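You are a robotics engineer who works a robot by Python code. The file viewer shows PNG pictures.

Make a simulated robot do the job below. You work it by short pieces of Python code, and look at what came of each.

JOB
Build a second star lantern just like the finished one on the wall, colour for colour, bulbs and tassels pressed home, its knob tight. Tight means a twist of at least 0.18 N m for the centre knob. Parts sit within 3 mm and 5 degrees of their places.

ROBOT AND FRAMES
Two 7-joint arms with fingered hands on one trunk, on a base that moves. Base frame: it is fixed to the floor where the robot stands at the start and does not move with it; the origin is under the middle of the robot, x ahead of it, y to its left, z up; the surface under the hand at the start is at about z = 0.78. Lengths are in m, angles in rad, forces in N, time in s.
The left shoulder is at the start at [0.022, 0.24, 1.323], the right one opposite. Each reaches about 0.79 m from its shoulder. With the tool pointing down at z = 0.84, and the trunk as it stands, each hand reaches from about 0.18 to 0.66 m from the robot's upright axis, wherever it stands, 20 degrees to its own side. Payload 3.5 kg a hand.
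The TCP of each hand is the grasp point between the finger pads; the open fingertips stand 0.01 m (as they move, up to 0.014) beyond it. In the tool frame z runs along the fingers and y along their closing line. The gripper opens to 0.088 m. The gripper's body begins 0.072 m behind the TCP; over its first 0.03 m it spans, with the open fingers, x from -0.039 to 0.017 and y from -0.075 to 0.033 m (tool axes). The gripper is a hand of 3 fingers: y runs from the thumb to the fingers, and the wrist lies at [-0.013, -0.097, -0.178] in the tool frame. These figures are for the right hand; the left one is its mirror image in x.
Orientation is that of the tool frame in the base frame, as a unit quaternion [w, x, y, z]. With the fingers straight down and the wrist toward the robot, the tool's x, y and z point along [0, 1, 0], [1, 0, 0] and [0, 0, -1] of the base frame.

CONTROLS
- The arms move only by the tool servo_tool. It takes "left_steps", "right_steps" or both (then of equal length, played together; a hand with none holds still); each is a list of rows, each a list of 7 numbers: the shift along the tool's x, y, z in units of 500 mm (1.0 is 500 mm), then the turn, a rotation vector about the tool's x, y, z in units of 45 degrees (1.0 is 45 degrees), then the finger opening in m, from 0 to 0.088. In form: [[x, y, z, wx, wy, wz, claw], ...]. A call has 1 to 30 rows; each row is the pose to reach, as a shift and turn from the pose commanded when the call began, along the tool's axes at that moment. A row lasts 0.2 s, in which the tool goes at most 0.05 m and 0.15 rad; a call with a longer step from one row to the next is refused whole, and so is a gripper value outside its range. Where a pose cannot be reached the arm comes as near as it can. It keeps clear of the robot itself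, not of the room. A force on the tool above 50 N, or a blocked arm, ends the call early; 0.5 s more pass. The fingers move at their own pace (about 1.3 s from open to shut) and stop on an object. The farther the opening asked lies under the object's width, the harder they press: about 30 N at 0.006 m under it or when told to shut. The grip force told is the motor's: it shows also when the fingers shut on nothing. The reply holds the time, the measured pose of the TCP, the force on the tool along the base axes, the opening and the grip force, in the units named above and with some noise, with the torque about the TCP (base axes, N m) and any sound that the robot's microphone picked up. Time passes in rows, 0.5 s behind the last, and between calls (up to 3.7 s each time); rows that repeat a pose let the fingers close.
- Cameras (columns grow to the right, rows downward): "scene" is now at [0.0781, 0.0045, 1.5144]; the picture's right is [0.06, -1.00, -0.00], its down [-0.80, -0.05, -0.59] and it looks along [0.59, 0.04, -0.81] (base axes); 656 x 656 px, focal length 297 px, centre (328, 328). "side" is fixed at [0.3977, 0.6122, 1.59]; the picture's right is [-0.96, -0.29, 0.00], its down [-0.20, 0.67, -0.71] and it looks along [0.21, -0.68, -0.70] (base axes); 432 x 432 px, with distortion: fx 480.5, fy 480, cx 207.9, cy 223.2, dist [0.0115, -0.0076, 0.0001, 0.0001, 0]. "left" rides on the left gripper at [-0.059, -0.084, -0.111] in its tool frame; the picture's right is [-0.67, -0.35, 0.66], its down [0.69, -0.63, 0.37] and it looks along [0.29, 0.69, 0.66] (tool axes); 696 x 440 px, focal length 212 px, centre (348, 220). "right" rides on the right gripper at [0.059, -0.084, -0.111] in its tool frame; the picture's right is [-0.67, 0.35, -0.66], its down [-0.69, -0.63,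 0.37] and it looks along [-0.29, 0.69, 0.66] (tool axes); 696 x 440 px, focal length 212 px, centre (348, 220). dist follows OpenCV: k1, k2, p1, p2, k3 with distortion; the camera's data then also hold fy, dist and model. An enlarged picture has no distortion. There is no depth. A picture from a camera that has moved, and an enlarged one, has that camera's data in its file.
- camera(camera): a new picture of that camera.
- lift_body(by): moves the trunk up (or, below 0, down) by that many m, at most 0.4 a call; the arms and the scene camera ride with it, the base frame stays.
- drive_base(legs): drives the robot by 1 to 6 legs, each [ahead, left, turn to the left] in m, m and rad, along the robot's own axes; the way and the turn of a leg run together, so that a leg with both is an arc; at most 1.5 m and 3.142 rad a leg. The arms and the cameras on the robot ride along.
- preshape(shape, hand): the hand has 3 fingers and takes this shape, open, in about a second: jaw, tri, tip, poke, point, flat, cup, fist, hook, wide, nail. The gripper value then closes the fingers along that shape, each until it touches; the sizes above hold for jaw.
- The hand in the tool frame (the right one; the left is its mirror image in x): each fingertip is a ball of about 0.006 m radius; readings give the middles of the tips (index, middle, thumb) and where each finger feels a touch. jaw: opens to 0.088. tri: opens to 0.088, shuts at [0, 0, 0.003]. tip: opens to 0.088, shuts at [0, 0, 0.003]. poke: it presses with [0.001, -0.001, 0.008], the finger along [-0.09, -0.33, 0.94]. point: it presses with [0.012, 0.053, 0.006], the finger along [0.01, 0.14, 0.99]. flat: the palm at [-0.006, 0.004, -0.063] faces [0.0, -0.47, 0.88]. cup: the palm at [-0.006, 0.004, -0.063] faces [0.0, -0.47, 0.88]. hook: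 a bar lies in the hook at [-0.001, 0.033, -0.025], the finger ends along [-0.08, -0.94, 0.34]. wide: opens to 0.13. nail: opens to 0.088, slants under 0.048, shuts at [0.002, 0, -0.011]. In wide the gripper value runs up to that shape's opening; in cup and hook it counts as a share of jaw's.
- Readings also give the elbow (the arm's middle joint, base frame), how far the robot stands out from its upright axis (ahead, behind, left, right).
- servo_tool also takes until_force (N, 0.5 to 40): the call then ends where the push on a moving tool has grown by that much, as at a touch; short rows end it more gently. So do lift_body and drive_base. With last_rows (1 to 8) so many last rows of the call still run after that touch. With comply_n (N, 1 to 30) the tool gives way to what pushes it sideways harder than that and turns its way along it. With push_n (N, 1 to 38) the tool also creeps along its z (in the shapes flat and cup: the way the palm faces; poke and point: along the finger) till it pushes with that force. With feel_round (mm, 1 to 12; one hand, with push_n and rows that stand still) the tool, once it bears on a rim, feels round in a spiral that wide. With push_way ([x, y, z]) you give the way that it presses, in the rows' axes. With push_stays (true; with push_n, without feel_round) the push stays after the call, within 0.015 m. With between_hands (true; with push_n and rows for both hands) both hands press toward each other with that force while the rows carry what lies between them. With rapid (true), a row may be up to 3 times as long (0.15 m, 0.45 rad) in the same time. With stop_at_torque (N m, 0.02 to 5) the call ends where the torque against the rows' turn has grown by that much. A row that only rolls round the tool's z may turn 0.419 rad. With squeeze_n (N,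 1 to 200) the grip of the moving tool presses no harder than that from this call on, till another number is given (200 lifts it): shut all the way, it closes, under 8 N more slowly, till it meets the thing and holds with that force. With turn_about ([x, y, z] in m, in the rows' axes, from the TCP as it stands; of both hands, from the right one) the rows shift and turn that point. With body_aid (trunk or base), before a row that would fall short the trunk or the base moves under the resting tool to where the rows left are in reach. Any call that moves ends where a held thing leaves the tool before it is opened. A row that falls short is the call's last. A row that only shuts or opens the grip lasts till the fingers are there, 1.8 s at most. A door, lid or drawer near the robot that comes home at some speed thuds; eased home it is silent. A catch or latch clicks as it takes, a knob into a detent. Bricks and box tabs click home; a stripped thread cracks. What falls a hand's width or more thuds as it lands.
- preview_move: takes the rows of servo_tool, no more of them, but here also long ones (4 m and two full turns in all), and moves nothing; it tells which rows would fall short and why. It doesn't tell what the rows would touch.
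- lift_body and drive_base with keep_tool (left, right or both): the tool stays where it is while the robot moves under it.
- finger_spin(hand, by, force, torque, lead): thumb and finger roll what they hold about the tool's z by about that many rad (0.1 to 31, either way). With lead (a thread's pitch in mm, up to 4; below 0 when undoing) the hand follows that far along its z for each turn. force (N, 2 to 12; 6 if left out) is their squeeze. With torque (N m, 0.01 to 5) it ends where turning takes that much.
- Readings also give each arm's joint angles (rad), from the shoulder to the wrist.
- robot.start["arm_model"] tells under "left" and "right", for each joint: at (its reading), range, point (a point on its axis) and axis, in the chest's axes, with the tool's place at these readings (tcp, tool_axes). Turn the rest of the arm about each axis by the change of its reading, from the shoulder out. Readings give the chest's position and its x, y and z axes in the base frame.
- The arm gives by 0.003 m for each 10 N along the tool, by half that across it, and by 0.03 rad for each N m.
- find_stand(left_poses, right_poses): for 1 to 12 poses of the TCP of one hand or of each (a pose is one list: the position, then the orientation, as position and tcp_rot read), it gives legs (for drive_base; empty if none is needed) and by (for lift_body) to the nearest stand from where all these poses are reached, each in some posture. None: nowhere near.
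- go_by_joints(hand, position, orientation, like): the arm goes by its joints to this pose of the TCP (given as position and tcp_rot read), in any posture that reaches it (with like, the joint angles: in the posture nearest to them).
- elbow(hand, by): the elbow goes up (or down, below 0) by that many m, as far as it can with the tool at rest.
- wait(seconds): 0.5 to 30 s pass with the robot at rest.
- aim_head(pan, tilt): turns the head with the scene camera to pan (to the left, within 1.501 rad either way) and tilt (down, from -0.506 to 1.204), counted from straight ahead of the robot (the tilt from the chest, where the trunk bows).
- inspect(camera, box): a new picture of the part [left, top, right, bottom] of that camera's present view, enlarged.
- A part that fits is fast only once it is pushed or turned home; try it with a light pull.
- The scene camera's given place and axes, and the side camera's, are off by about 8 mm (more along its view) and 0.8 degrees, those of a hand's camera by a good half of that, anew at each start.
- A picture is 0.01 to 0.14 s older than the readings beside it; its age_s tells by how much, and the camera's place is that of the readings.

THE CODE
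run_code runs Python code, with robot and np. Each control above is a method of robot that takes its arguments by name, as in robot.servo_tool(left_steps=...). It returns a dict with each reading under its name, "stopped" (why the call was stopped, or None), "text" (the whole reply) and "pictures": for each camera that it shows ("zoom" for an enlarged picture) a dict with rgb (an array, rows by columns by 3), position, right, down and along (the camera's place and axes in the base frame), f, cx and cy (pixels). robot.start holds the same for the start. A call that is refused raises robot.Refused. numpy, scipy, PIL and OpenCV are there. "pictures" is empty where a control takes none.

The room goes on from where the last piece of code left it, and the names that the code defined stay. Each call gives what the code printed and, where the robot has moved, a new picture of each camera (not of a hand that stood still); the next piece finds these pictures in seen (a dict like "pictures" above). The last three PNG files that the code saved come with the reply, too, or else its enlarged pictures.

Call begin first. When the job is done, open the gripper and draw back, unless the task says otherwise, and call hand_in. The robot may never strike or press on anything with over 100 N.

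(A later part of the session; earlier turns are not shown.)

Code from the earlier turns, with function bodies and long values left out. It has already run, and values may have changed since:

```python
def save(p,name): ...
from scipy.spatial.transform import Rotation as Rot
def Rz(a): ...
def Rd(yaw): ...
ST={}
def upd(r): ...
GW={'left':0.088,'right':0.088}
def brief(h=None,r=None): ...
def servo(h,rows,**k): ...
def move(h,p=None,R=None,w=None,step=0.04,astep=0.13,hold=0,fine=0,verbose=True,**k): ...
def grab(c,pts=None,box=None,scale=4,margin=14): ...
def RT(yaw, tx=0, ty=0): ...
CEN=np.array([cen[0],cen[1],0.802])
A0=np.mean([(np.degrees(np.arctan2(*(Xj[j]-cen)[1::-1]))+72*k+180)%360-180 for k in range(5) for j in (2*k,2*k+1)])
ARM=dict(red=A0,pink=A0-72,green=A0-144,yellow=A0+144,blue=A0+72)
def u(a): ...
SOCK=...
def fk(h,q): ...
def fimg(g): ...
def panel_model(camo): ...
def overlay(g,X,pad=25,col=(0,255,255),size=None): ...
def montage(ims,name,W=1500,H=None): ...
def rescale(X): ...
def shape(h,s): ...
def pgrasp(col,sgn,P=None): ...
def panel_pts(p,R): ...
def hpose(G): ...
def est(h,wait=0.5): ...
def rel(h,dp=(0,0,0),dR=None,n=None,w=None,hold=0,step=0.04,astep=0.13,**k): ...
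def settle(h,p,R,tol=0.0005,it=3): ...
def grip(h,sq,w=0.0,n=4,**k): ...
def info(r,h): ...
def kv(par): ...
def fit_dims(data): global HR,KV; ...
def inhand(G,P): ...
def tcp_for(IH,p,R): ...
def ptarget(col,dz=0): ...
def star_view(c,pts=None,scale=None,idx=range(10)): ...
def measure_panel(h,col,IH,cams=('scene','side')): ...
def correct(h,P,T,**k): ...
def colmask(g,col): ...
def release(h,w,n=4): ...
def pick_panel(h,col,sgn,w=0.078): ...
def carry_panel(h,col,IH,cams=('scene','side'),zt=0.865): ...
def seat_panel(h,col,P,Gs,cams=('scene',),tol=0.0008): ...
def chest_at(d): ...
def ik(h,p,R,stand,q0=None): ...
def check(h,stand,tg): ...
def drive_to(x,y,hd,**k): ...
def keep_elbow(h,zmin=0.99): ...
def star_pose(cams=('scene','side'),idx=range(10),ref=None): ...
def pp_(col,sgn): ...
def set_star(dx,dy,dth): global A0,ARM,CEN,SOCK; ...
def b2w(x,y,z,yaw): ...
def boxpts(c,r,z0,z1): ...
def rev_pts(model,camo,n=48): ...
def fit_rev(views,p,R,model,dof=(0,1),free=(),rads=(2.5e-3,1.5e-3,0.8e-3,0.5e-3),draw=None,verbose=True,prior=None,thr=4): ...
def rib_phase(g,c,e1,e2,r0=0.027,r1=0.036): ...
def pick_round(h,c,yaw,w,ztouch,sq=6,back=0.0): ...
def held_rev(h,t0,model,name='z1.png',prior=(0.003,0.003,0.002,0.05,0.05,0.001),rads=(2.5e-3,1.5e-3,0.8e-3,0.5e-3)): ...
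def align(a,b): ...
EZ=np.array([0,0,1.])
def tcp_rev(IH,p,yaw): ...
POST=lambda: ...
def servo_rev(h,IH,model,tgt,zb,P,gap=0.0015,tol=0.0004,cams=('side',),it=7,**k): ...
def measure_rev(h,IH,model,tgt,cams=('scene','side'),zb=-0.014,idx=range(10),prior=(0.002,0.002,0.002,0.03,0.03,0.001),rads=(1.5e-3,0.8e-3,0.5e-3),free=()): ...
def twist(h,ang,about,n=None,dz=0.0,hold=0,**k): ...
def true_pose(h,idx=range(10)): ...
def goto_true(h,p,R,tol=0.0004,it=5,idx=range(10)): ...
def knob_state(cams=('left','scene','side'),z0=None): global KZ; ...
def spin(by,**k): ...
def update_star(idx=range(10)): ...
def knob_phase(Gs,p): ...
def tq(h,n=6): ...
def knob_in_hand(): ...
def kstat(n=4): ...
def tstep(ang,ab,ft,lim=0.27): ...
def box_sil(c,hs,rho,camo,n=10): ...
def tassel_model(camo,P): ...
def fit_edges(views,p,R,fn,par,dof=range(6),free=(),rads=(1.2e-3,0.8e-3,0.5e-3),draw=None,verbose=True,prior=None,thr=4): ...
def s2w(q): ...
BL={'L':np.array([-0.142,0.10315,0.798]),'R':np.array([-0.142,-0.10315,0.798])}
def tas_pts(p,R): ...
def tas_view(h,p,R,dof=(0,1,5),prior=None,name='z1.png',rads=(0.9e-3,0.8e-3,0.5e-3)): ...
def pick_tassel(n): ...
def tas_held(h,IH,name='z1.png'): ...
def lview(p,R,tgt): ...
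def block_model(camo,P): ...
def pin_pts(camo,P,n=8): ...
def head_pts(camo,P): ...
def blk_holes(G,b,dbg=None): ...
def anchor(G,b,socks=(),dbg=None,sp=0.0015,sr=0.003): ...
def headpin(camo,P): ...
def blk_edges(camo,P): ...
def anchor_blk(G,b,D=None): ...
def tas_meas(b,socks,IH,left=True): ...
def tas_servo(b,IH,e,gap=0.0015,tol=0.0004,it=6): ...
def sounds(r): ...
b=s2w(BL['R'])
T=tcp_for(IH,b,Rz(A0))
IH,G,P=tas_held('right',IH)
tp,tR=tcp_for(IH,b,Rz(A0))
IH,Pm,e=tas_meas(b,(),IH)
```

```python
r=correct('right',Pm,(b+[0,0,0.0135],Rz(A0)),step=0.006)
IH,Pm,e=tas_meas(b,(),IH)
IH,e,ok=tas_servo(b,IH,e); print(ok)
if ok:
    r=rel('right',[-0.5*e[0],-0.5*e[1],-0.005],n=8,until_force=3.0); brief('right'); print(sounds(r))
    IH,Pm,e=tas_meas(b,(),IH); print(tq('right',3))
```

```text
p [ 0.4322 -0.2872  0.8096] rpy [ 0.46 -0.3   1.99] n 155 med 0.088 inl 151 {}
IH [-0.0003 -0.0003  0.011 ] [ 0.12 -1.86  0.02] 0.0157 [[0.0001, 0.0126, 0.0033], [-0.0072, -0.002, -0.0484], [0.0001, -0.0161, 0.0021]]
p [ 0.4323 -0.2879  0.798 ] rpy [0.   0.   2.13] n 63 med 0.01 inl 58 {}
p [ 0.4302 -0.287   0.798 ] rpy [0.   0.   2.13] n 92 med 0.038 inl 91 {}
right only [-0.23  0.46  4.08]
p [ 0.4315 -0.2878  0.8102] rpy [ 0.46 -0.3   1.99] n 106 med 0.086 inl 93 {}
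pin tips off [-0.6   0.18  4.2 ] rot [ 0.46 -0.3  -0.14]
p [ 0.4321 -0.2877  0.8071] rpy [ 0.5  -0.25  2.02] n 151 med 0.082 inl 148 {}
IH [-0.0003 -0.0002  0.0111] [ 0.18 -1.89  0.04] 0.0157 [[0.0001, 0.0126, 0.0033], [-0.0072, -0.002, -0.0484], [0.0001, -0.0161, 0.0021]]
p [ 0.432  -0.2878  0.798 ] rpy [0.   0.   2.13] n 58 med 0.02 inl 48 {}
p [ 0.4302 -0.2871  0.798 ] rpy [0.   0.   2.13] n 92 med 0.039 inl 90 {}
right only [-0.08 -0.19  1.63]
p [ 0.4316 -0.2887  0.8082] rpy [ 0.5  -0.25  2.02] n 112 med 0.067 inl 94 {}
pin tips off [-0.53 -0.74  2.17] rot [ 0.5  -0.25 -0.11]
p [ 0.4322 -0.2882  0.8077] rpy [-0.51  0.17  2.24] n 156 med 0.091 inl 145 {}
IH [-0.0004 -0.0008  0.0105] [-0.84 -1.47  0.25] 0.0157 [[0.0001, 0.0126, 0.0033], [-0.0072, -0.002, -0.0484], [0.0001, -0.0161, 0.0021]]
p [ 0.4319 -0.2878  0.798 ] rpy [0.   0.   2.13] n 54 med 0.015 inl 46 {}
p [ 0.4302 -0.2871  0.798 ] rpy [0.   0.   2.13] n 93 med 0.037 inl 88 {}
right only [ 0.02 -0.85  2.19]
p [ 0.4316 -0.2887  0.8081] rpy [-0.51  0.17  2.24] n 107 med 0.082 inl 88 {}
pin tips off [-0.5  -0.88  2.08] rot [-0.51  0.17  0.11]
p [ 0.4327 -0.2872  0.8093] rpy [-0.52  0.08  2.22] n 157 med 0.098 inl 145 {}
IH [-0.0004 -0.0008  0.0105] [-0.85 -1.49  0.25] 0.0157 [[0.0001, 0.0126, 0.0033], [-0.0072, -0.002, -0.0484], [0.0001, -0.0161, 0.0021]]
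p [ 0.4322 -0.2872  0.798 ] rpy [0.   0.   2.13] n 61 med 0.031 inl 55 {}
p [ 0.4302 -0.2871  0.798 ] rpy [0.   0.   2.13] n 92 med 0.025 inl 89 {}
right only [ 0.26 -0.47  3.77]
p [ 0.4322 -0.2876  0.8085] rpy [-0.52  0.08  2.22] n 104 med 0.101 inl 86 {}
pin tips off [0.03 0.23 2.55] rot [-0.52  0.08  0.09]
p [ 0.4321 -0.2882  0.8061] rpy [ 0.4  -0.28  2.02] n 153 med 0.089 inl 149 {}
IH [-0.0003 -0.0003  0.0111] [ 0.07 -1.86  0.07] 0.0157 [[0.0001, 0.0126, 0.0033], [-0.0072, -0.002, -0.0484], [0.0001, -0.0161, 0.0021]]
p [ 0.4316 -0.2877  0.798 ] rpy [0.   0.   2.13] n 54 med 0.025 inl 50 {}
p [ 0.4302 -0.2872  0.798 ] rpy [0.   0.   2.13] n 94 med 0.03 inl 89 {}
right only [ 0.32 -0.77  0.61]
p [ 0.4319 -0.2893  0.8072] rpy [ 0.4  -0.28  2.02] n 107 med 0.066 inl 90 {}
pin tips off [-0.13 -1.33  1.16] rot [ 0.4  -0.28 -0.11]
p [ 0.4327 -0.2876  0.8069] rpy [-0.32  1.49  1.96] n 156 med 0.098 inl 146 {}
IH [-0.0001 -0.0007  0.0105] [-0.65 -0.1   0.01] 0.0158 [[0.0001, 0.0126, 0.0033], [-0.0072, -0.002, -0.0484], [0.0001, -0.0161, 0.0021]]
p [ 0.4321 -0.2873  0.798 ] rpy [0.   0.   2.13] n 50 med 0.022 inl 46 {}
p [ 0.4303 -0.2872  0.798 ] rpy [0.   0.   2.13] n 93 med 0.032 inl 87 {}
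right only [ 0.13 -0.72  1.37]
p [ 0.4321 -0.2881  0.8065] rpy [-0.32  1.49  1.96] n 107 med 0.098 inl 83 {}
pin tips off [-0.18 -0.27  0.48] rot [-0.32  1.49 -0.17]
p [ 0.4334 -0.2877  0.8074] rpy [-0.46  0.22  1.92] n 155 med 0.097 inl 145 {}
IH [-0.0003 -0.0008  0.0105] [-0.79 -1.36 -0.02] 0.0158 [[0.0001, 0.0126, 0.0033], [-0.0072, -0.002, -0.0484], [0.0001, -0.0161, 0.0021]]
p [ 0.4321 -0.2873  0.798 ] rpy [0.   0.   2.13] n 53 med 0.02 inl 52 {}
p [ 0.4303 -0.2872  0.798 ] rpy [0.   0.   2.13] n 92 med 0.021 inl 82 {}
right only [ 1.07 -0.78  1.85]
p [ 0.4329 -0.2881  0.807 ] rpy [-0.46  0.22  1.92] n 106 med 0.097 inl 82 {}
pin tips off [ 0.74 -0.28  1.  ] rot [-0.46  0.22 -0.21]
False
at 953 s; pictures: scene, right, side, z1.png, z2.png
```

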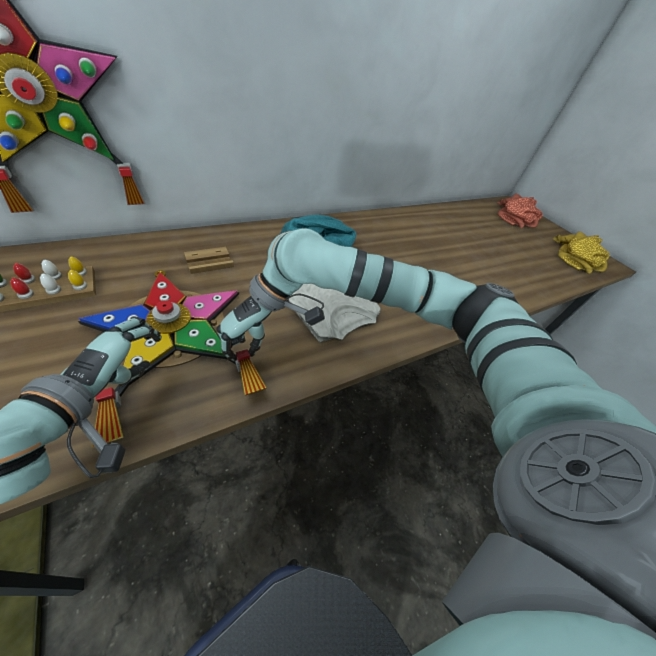

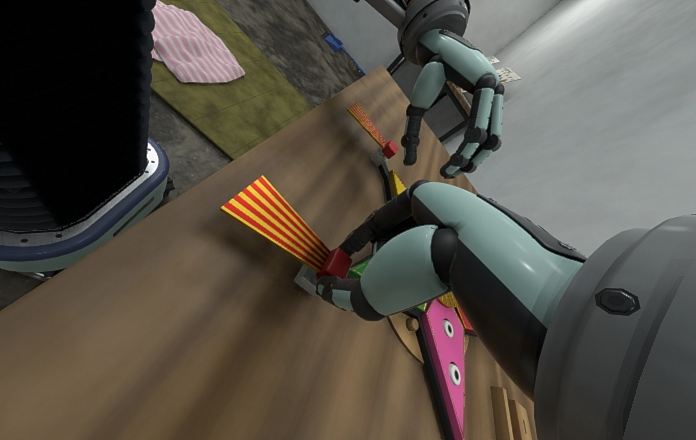

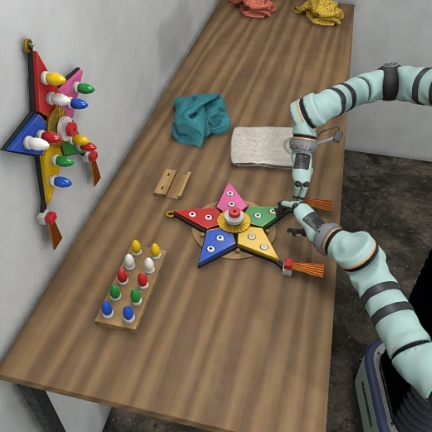

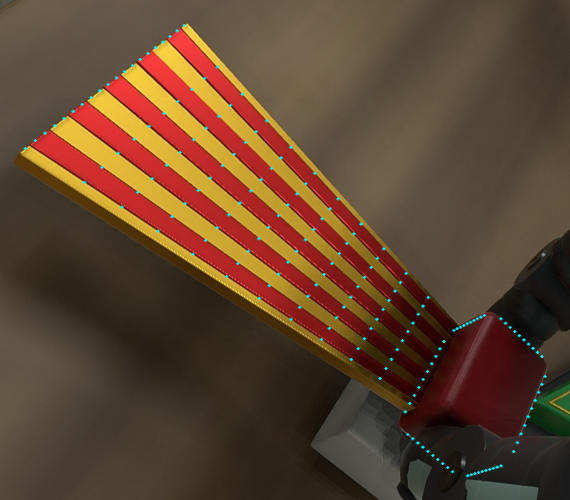

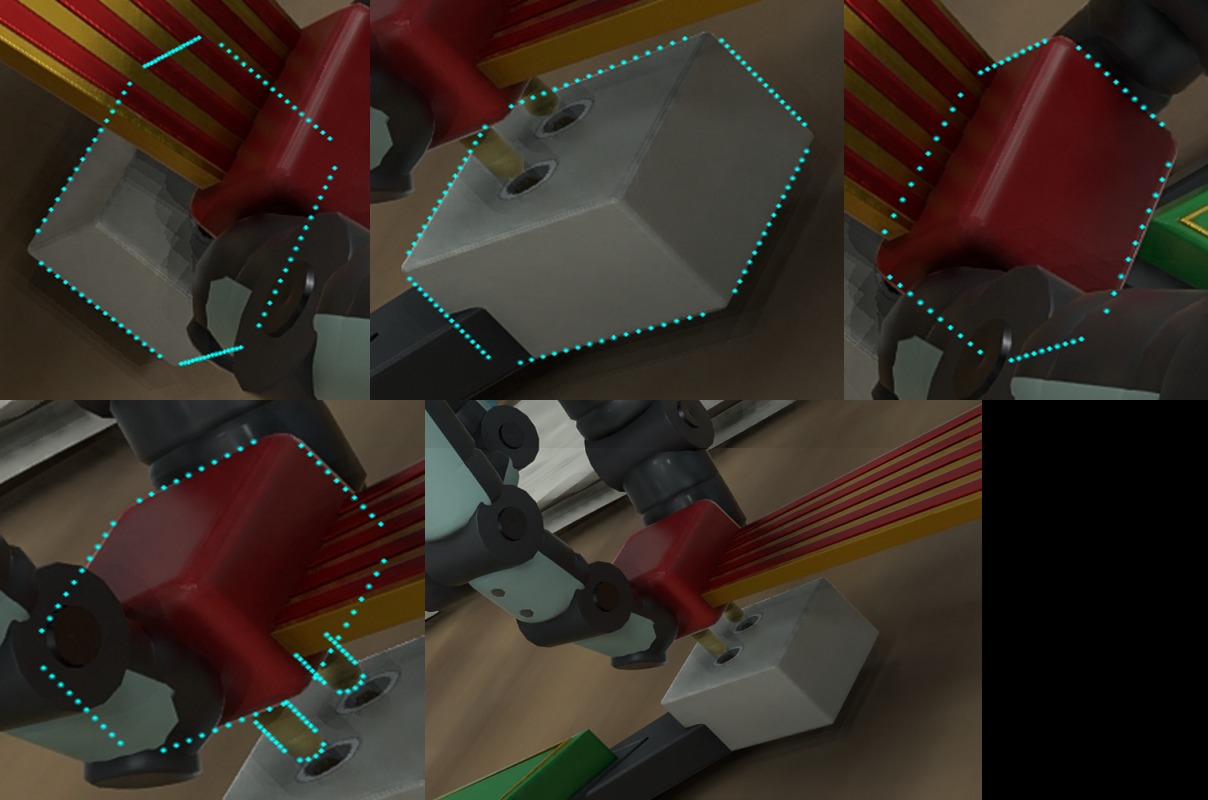

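```python
r=rel('right',[-0.0006,0.0003,-0.0045],n=8,until_force=3.0); brief('right'); print(sounds(r))
IH,Pm,e=tas_meas(b,(),IH); print(tq('right',3))
```

```text
right p [ 0.4321 -0.285   0.8153] rpy [ 1.4 -0.3 92.1] F [0.3, 0.0, 2.1] w 0.0158 g 13.7 elb [0.2746, -0.6107, 0.9875] stop None
[]
p [ 0.4324 -0.2865  0.8047] rpy [-0.52 -2.26  2.04] n 156 med 0.096 inl 147 {}
IH [-0.0006 -0.0008  0.0102] [-0.77 -3.73  0.04] 0.0158 [[0.0001, 0.0126, 0.0033], [-0.0072, -0.002, -0.0484], [0.0001, -0.0161, 0.0021]]
p [ 0.4323 -0.2875  0.798 ] rpy [0.   0.   2.13] n 61 med 0.024 inl 53 {}
p [ 0.4304 -0.2873  0.798 ] rpy [0.   0.   2.13] n 74 med 0.041 inl 67 {}
right only [ 0.19  0.62 -0.8 ]
p [ 0.4316 -0.287   0.8046] rpy [-0.52 -2.26  2.04] n 97 med 0.117 inl 85 {}
pin tips off [-0.24  0.82 -1.35] rot [-0.52 -2.26 -0.09]
(array([-0.0167, -0.02  ,  0.0167]), array([ 0.5133, -0.4467,  1.9833]))
at 957 s; pictures: scene, side, z1.png, z2.png
```

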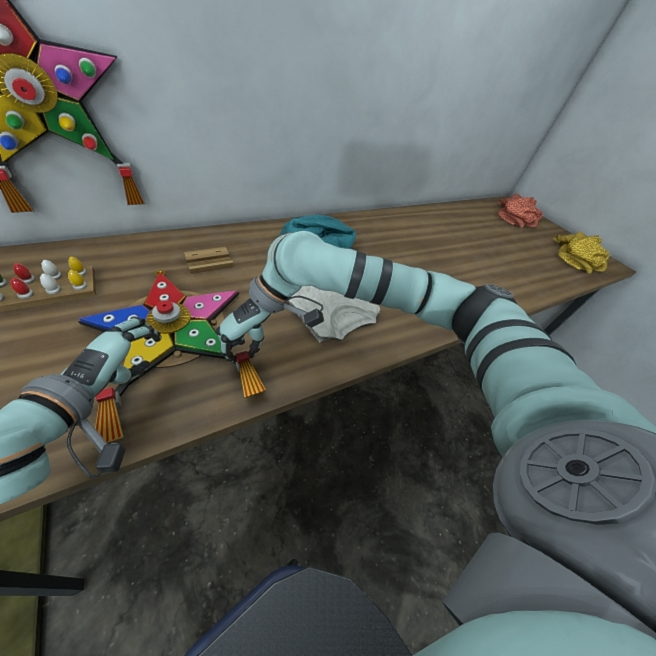

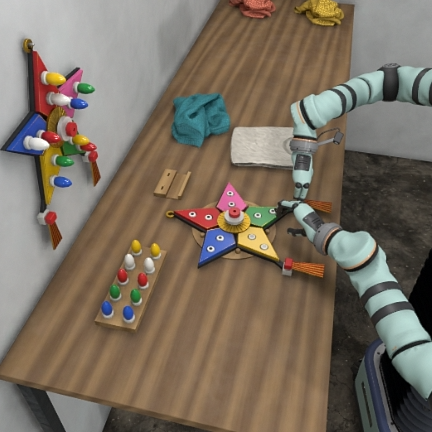

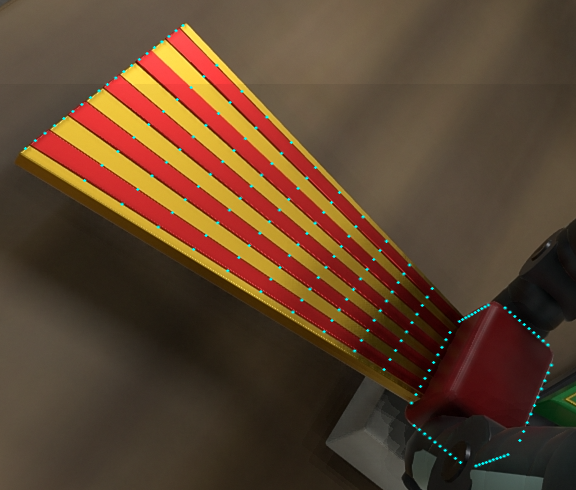

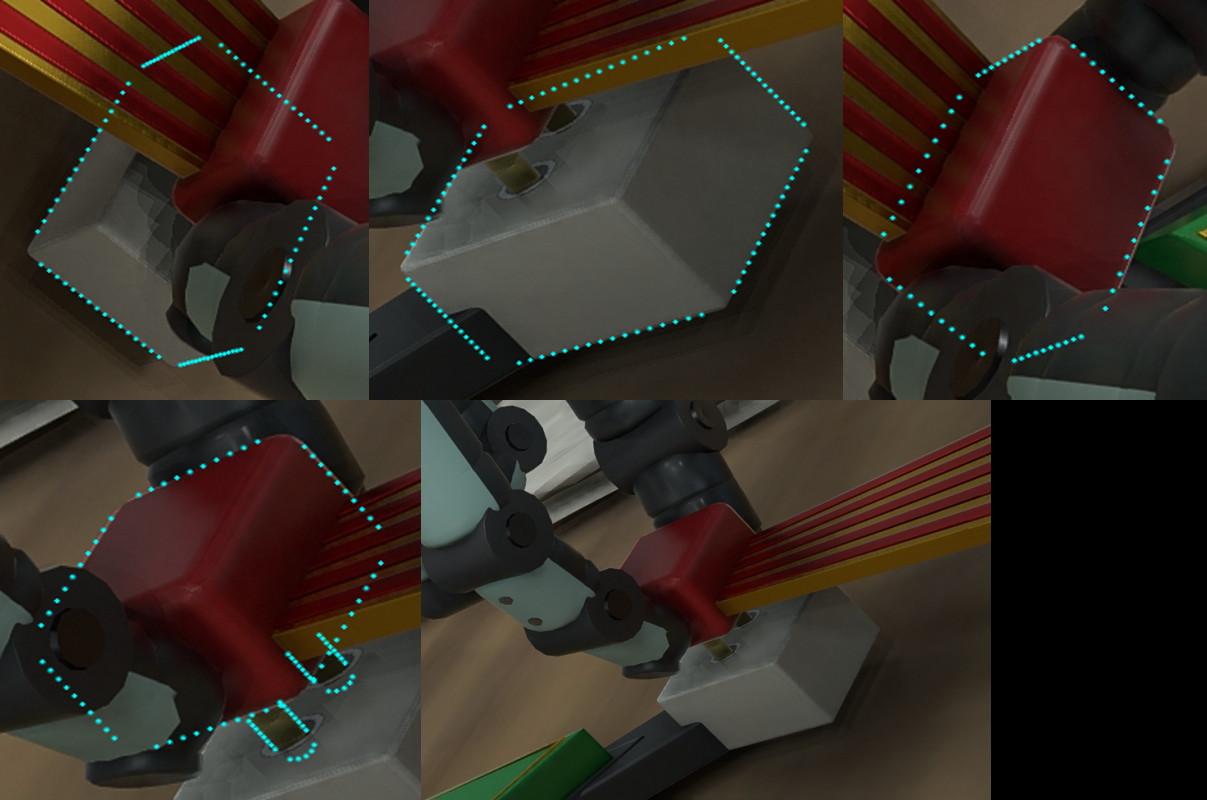

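```python
def stand(): 
    x,y,h=ST['robot x, y, heading']; return (x,y,float(np.degrees(h)),-0.165)
def poke_pose(h,X,yaw):
    s=1 if h=='right' else -1; f=np.array([-0.09*s,-0.33,0.94]); f/=np.linalg.norm(f); R=Rd(yaw); R=align(R@f,-EZ)@R
    return np.array(X)-R@np.array([0.001*s,-0.001,0.003])+[0,0,0.006],R
for yaw in(-35,-20,-10):
    check('left',stand(),{'bi':poke_pose('left',SOCK[8],yaw),'up':poke_pose('left',SOCK[8]+[0,0,0.06],yaw),'L':poke_pose('left',s2w(BL['L'])+[0,0,0.014],yaw)})
for yaw in(0,20,40):
    check('right',stand(),{'pi':poke_pose('right',SOCK[2],yaw),'up':poke_pose('right',SOCK[2]+[0,0,0.06],yaw),'R':poke_pose('right',s2w(BL['R'])+[0,0,0.014],yaw)})
```

```text
stand (-0.1044, -0.2206, 14.495832216809827, -0.165)
   bi err 0.0000 [ 1.4   0.28 -0.95  0.77  1.64 -0.65 -0.21] elb [0.21 0.09 0.98]
   up err 0.0000 [ 1.42  0.31 -0.79  0.9   1.49 -0.83 -0.01] elb [0.21 0.1  0.99]
   L err 0.0000 [ 0.89  0.61 -0.69  1.81  1.12 -1.01  0.46] elb [0.1  0.2  0.89]
stand (-0.1044, -0.2206, 14.495832216809827, -0.165)
   bi err 0.0000 [ 1.29  0.26 -0.82  0.97  0.93 -0.74  0.51] elb [0.2  0.09 0.95]
   up err 0.0000 [ 1.34  0.29 -0.74  1.08  0.98 -0.92  0.57] elb [0.21 0.1  0.97]
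   L err 0.0000 [ 0.85  0.54 -0.7   1.9   0.78 -1.19  0.89] elb [0.09 0.18 0.88]
stand (-0.1044, -0.2206, 14.495832216809827, -0.165)
   bi err 0.0000 [ 1.25  0.21 -0.77  1.03  0.64 -0.87  0.85] elb [0.19 0.08 0.94]
   up err 0.0000 [ 1.32  0.25 -0.73  1.13  0.75 -1.04  0.89] elb [0.2  0.09 0.96]
   L err 0.0000 [ 0.84  0.49 -0.73  1.94  0.63 -1.35  1.15] elb [0.09 0.17 0.87]
stand (-0.1044, -0.2206, 14.495832216809827, -0.165)
   pi err 0.0000 [ 0.86  0.57 -0.51  1.62  0.45 -1.46  1.46] elb [ 0.27 -0.49  0.88]
   up err 0.0000 [ 0.94  0.61 -0.48  1.7   0.62 -1.63  1.49] elb [ 0.29 -0.49  0.91]
   R err 0.0000 [ 0.47  0.66 -0.47  2.3   0.5  -1.87  1.67] elb [ 0.18 -0.56  0.84]
stand (-0.1044, -0.2206, 14.495832216809827, -0.165)
   pi err 0.0000 [ 0.81  0.66 -0.45  1.61  0.68 -1.11  0.96] elb [ 0.26 -0.52  0.89]
   up err 0.0000 [ 0.89  0.7  -0.4   1.68  0.81 -1.28  1.  ] elb [ 0.28 -0.52  0.91]
   R err 0.0000 [ 0.46  0.95 -0.47  2.29  0.62 -1.36  1.39] elb [ 0.19 -0.63  0.9 ]
stand (-0.1044, -0.2206, 14.495832216809827, -0.165)
   pi err 0.0000 [ 0.84  0.73 -0.43  1.48  1.16 -0.9   0.32] elb [ 0.27 -0.53  0.91]
   up err 0.0000 [ 0.92  0.81 -0.43  1.56  1.23 -1.03  0.44] elb [ 0.29 -0.54  0.94]
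   R err 0.0000 [ 0.38  0.97 -0.31  2.19  0.96 -1.01  0.74] elb [ 0.18 -0.64  0.9 ]
at 957 s; pictures: none, as the robot has not moved
```

```python
move('left',[0.45,-0.08,0.92],RT(-35,-25,0),step=0.02); shape('left','poke'); print(ST['left_fingertips'],ST['left_width'])
X=CEN+0.082*u(ARM['blue']); X[2]=0.800
p,R=poke_pose('left',X,-30)
move('left',p+[0,0,0.07],R,step=0.025); move('left',p+[0,0,0.02],R,step=0.015); settle('left',p+[0,0,0.008],R,tol=0.001,it=2)
print(ST['left_fingertips']); g=grab('side',boxpts(X,0.05,0.8,0.86),scale=5); save(g,'z1.png')
```

```text
move err 0.0012 0.000 left p [ 0.4504 -0.0792  0.9208] rpy [  0. -25. -35.] F [0.9, 0.8, 0.2] w 0.0303 g 0.1 elb [0.1463, 0.2514, 1.0778] stop None
[[-0.001, 0.0061, 0.0043], [0.0082, -0.0029, -0.0343], [-0.0091, 0.0012, -0.0318]] 0.0002
move err 0.0041 0.007 left p [ 0.5956 -0.0982  0.8821] rpy [ -5.3 -19.5 -29.4] F [0.6, 0.4, 0.4] w 0.0002 g 0.1 elb [0.2235, 0.1307, 1.0745] stop None
move err 0.0041 0.005 left p [ 0.5932 -0.1027  0.8264] rpy [ -5.8 -19.2 -29.1] F [0.3, 0.1, 0.4] w 0.0002 g 0.1 elb [0.2261, 0.1187, 1.0402] stop None
settle left [-0.7 -0.7 -1.4] 0.005
[[-0.0021, 0.0, 0.0035], [0.0075, -0.003, -0.0401], [-0.0051, -0.0021, -0.0349]]
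at 966 s; pictures: scene, left, side, z1.png
```

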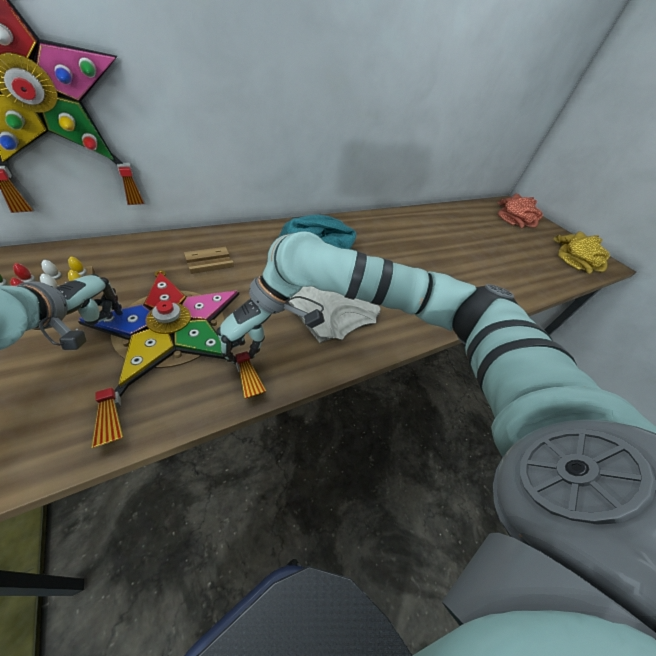

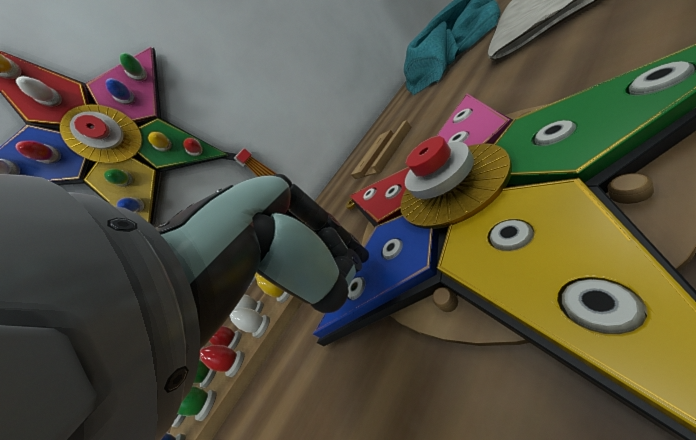

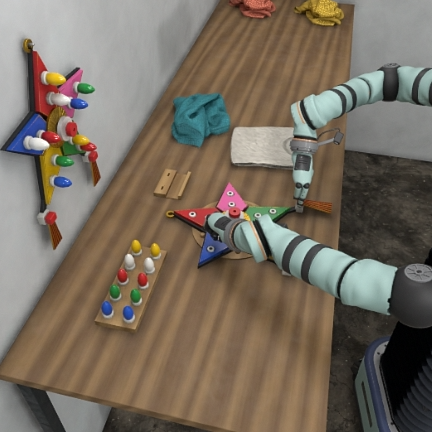

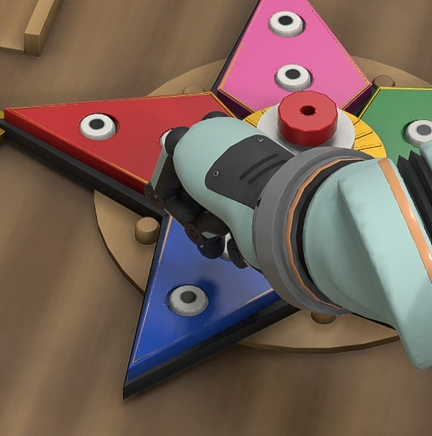

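```python
r=rel('left',[0,0,-0.014],n=14,until_force=2.5); brief('left')
r=servo('left',[[0,0,0,0,0,0,GW['left']]]*8,push_n=10,push_stays=True); brief('left'); info(r,'left'); print(tq('left',2))
star_pose(cams=('side',))
r=rel('right',[0.0003,-0.0005,-0.004],n=8,until_force=5.0); brief('right'); print(sounds(r)); print(tq('right',2)[1],tq('left',1)[1])
IH,G,P=tas_held('right',IH)
```

```text
left p [ 0.592  -0.1001  0.8072] rpy [ -5.2 -19.1 -29.2] F [-0.3, -0.2, 1.5] w 0.0002 g 0.1 elb [0.2239, 0.1169, 1.0323] stop stopped in row 13 (left hand): the force on the tool changed by as much as was asked; the commanded pose now lies on the row's line, as far along as the tool got
left p [ 0.5912 -0.0994  0.8078] rpy [ -5.3 -19.5 -29.1] F [-0.4, 1.6, 11.3] w 0.0002 g 0.0 elb [0.2248, 0.1149, 1.0249] stop None
['left_mean force: [-0.09, 0.98, 8.28]', 'left_touch: [[-0.0012, 0.0016, 0.0072], -, -]']
(array([-0.02 , -0.045, -0.01 ]), array([-0.43 ,  0.645, 10.105]))
side 7 shift mm [-0.1  -0.05] turn deg 0.011 scale 1.0007
right p [ 0.4333 -0.2852  0.8136] rpy [ 1.5 -0.3 91.9] F [-1.3, 1.7, 1.9] w 0.0159 g 12.5 elb [0.2761, -0.6061, 0.9817] stop stopped in row 8 (right hand): the force on the tool changed by as much as was asked; the commanded pose now lies on the row's line, as far along as the tool got
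[]
[0.235 0.325 0.78 ] [-2.37  1.26  9.71]
p [ 0.433  -0.286   0.8024] rpy [ 0.73 -3.36  1.72] n 154 med 0.08 inl 154 {}
IH [-0.0006 -0.0002  0.0107] [ 0.5  -4.85 -0.24] 0.0159 [[0.0001, 0.0126, 0.0033], [-0.0072, -0.002, -0.0484], [0.0001, -0.0161, 0.0021]]
at 976 s; pictures: scene, left, side, z1.png
```

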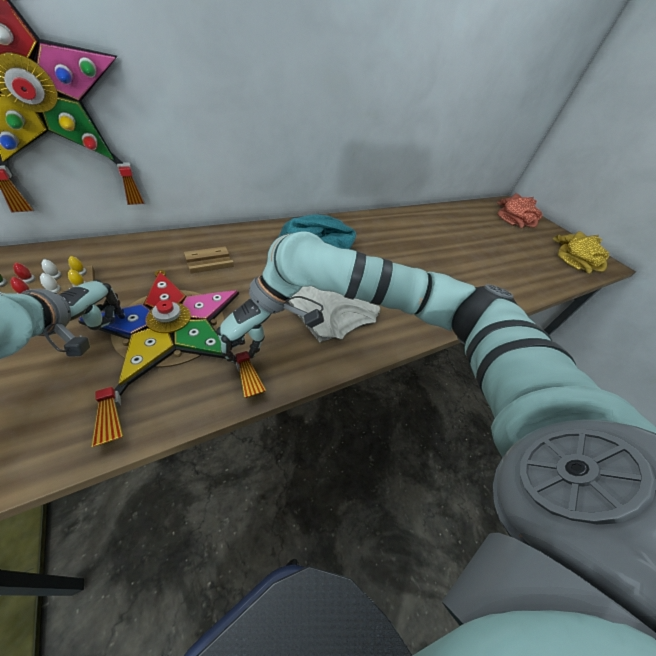

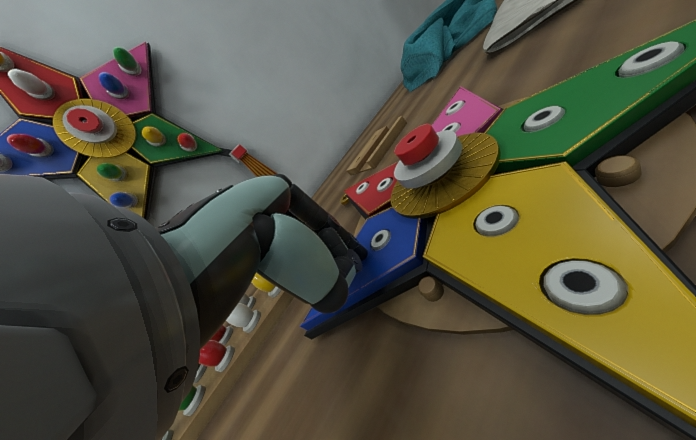

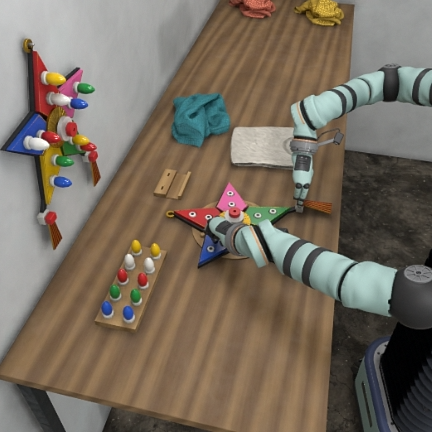

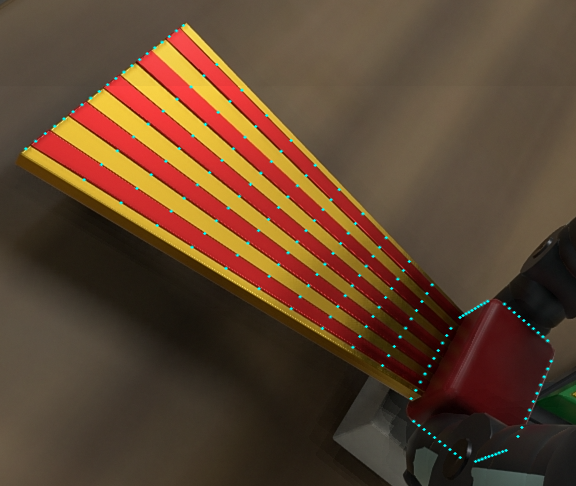

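```python
r=rel('right',[0.0005,0,-0.006],n=12,until_force=10.0); brief('right'); print(sounds(r)); print(tq('right',2)[1],tq('left',1)[1])
IH,G,P=tas_held('right',IH); star_pose(cams=('side',))
g=grab('side',boxpts(b,0.03,0.78,0.82),scale=6); g2=grab('left',boxpts(b,0.03,0.78,0.82),scale=6); g3=grab('scene',boxpts(b,0.03,0.78,0.82),scale=6); montage([g['rgb'],g2['rgb'],g3['rgb']],'z2.png',H=430)
```

```text
right p [ 0.4311 -0.2858  0.8098] rpy [ 1.4 -0.5 91.9] F [0.7, 0.4, 5.2] w 0.0161 g 12.7 elb [0.2747, -0.6062, 0.9801] stop None
[]
[0.615 0.29  5.535] [-1.9   0.49  8.99]
p [ 0.4319 -0.2861  0.7993] rpy [ 0.68 -2.18  1.82] n 152 med 0.083 inl 151 {}
IH [-0.0005 -0.0002  0.01  ] [ 0.36 -3.57 -0.17] 0.0161 [[0.0001, 0.0126, 0.0033], [-0.0072, -0.002, -0.0484], [0.0001, -0.0161, 0.0021]]
side 7 shift mm [-0.12 -0.06] turn deg 0.022 scale 1.0006
at 981 s; pictures: scene, right, side, z1.png, z2.png
```

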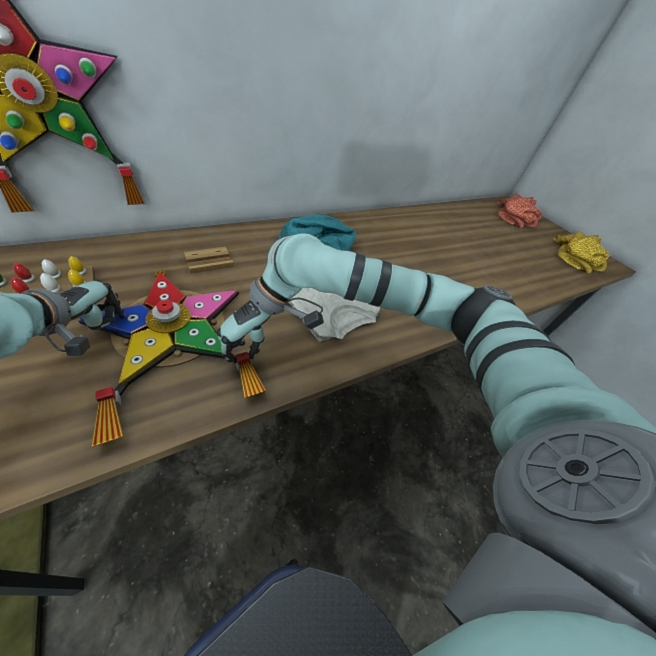

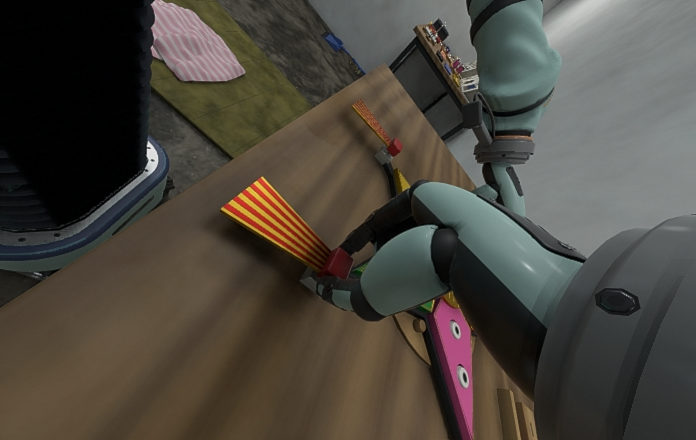

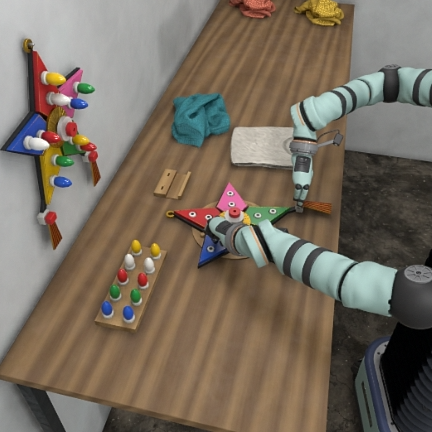

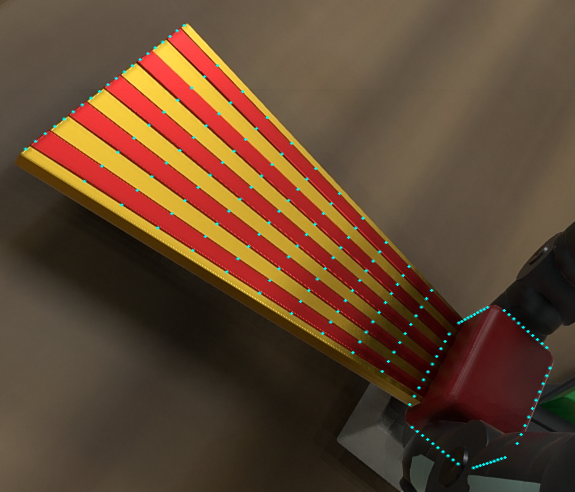

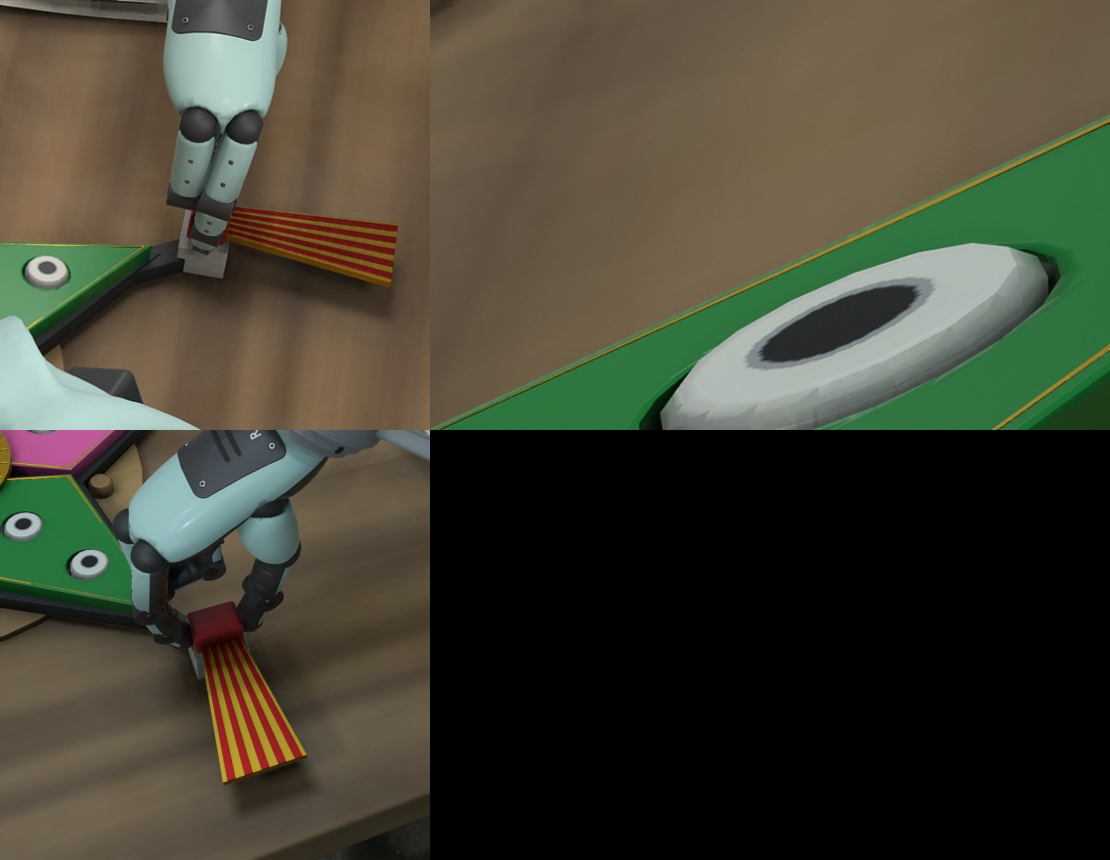

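```python
for i in range(2):
    r=rel('right',[0.0003,0,-0.002],n=6,hold=1); brief('right'); print(sounds(r)); F=tq('right',2)[1]; print(F,tq('left',1)[1],ST['right_touch'])
    IH,G,P=tas_held('right',IH)
    if F[2]>10: break
star_pose(cams=('side',))
```

```text
right p [ 0.4315 -0.2863  0.809 ] rpy [ 1.4 -0.4 91.9] F [1.2, -1.1, 6.5] w 0.0161 g 12.9 elb [0.2701, -0.6089, 0.9803] stop None
['heard: snap']
[ 0.975 -0.75   6.005] [-1.49  1.32  9.08] [[0.0003, 0.01, 0.0032], None, [0.0, -0.0121, 0.0014]]
p [ 0.4318 -0.2867  0.7986] rpy [ 0.21 -3.45  1.83] n 153 med 0.079 inl 153 {}
IH [-0.0007 -0.0003  0.0098] [-0.07 -4.85 -0.1 ] 0.016 [[0.0001, 0.0126, 0.0033], [-0.0072, -0.002, -0.0484], [0.0001, -0.0161, 0.0021]]
right p [ 0.4321 -0.2865  0.8082] rpy [ 1.4 -0.4 92.1] F [0.9, -0.9, 8.2] w 0.016 g 13.1 elb [0.2718, -0.6066, 0.9792] stop None
[]
[ 0.2  -0.64  9.22] [-0.42  1.19 10.55] [[0.0005, 0.01, 0.0029], None, [0.0004, -0.0118, 0.0022]]
p [ 0.4324 -0.2872  0.7978] rpy [ 1.05 -0.34  2.04] n 153 med 0.096 inl 149 {}
IH [-0.0002 -0.0002  0.0093] [ 0.69 -1.69  0.03] 0.016 [[0.0001, 0.0126, 0.0033], [-0.0072, -0.002, -0.0484], [0.0001, -0.0161, 0.0021]]
side 7 shift mm [-0.11 -0.06] turn deg 0.015 scale 1.0006
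at 989 s; pictures: scene, right, side, z1.png
```

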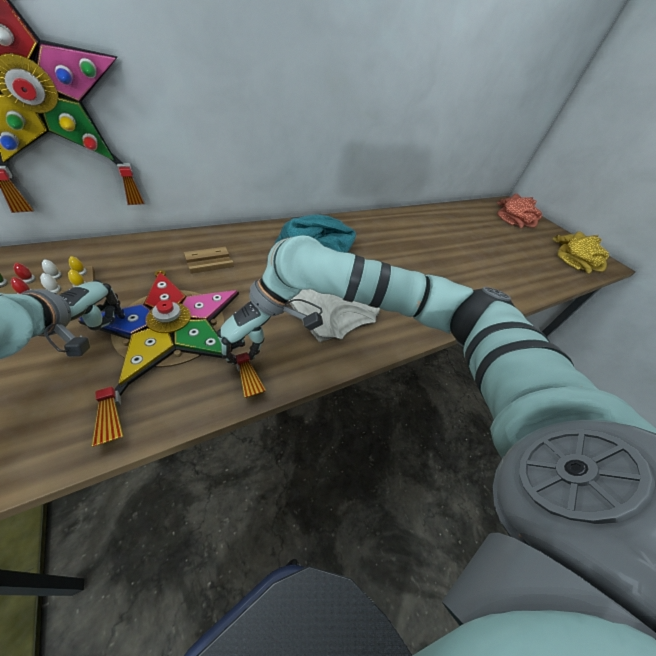

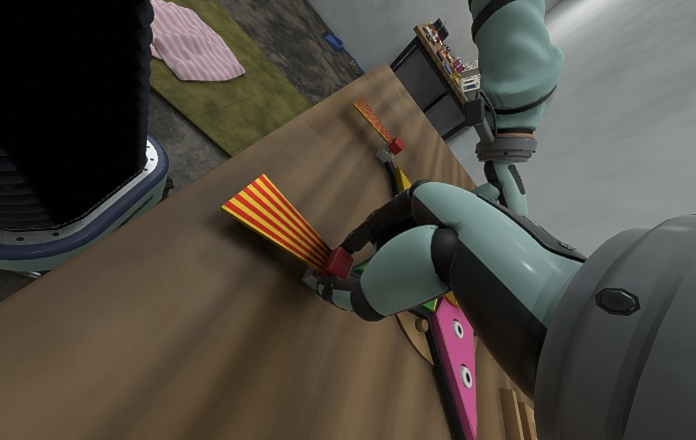

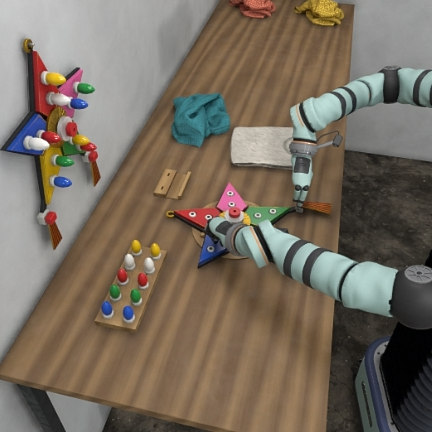

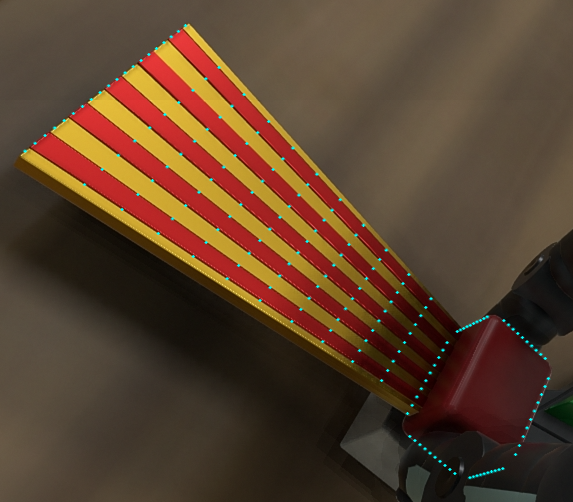

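```python
r=rel('right',[0,0,-0.001],n=4,hold=1); F=tq('right',2)[1]; print(F,sounds(r)); IH,G,P=tas_held('right',IH)
r=rel('right',[0,0,0.0045],n=6,hold=1); F=tq('right',2)[1]; print(F,sounds(r))
for i in range(5):
    if F[2]<-1.3: break
    r=rel('right',[0,0,0.0007],n=2,hold=1); F=tq('right',2)[1]; print(F,sounds(r))
IH,G,P=tas_held('right',IH)
release('right',0.036); r=rel('right',[0,0,0.035],n=7,hold=1,until_force=3); brief('right'); upd(robot.wait(seconds=0.5))
G,P=tas_view('right',b,Rz(A0),dof=range(6),prior=(0.002,)*3+(0.05,)*3,rads=(1.5e-3,0.8e-3,0.5e-3)); print(b)
```

```text
[ 0.88  -1.025  9.66 ] []
p [ 0.4323 -0.2872  0.7978] rpy [ 1.06 -0.25  2.01] n 152 med 0.095 inl 150 {}
IH [-0.0002 -0.0002  0.0093] [ 0.7  -1.59 -0.  ] 0.016 [[0.0001, 0.0126, 0.0033], [-0.0072, -0.002, -0.0484], [0.0001, -0.0161, 0.0021]]
[1.425 0.125 1.685] []
[ 1.805 -0.165  2.26 ] []
[1.795 0.005 1.085] []
[ 0.935  0.63  -1.605] []
p [ 0.4318 -0.2856  0.7969] rpy [ 1.01 -0.75  1.74] n 155 med 0.092 inl 152 {}
IH [-0.0003  0.0002  0.0106] [ 0.69 -2.29 -0.27] 0.0154 [[0.0, 0.0131, 0.0034], [-0.0072, -0.002, -0.0484], [0.0011, -0.0151, 0.0018]]
open 0.0342 [0.3, 0.2, -0.8]
right p [ 0.4314 -0.2849  0.8433] rpy [ 1.5 -0.3 92.1] F [-0.5, -0.2, 0.2] w 0.0342 g 0.2 elb [0.2759, -0.611, 1.001] stop None
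p [ 0.431  -0.2866  0.7971] rpy [ 0.88 -0.52  1.96] n 174 med 0.074 inl 171 {}
[ 0.4321 -0.2879  0.798 ]
at 1006 s; pictures: scene, right, side, z1.png
```

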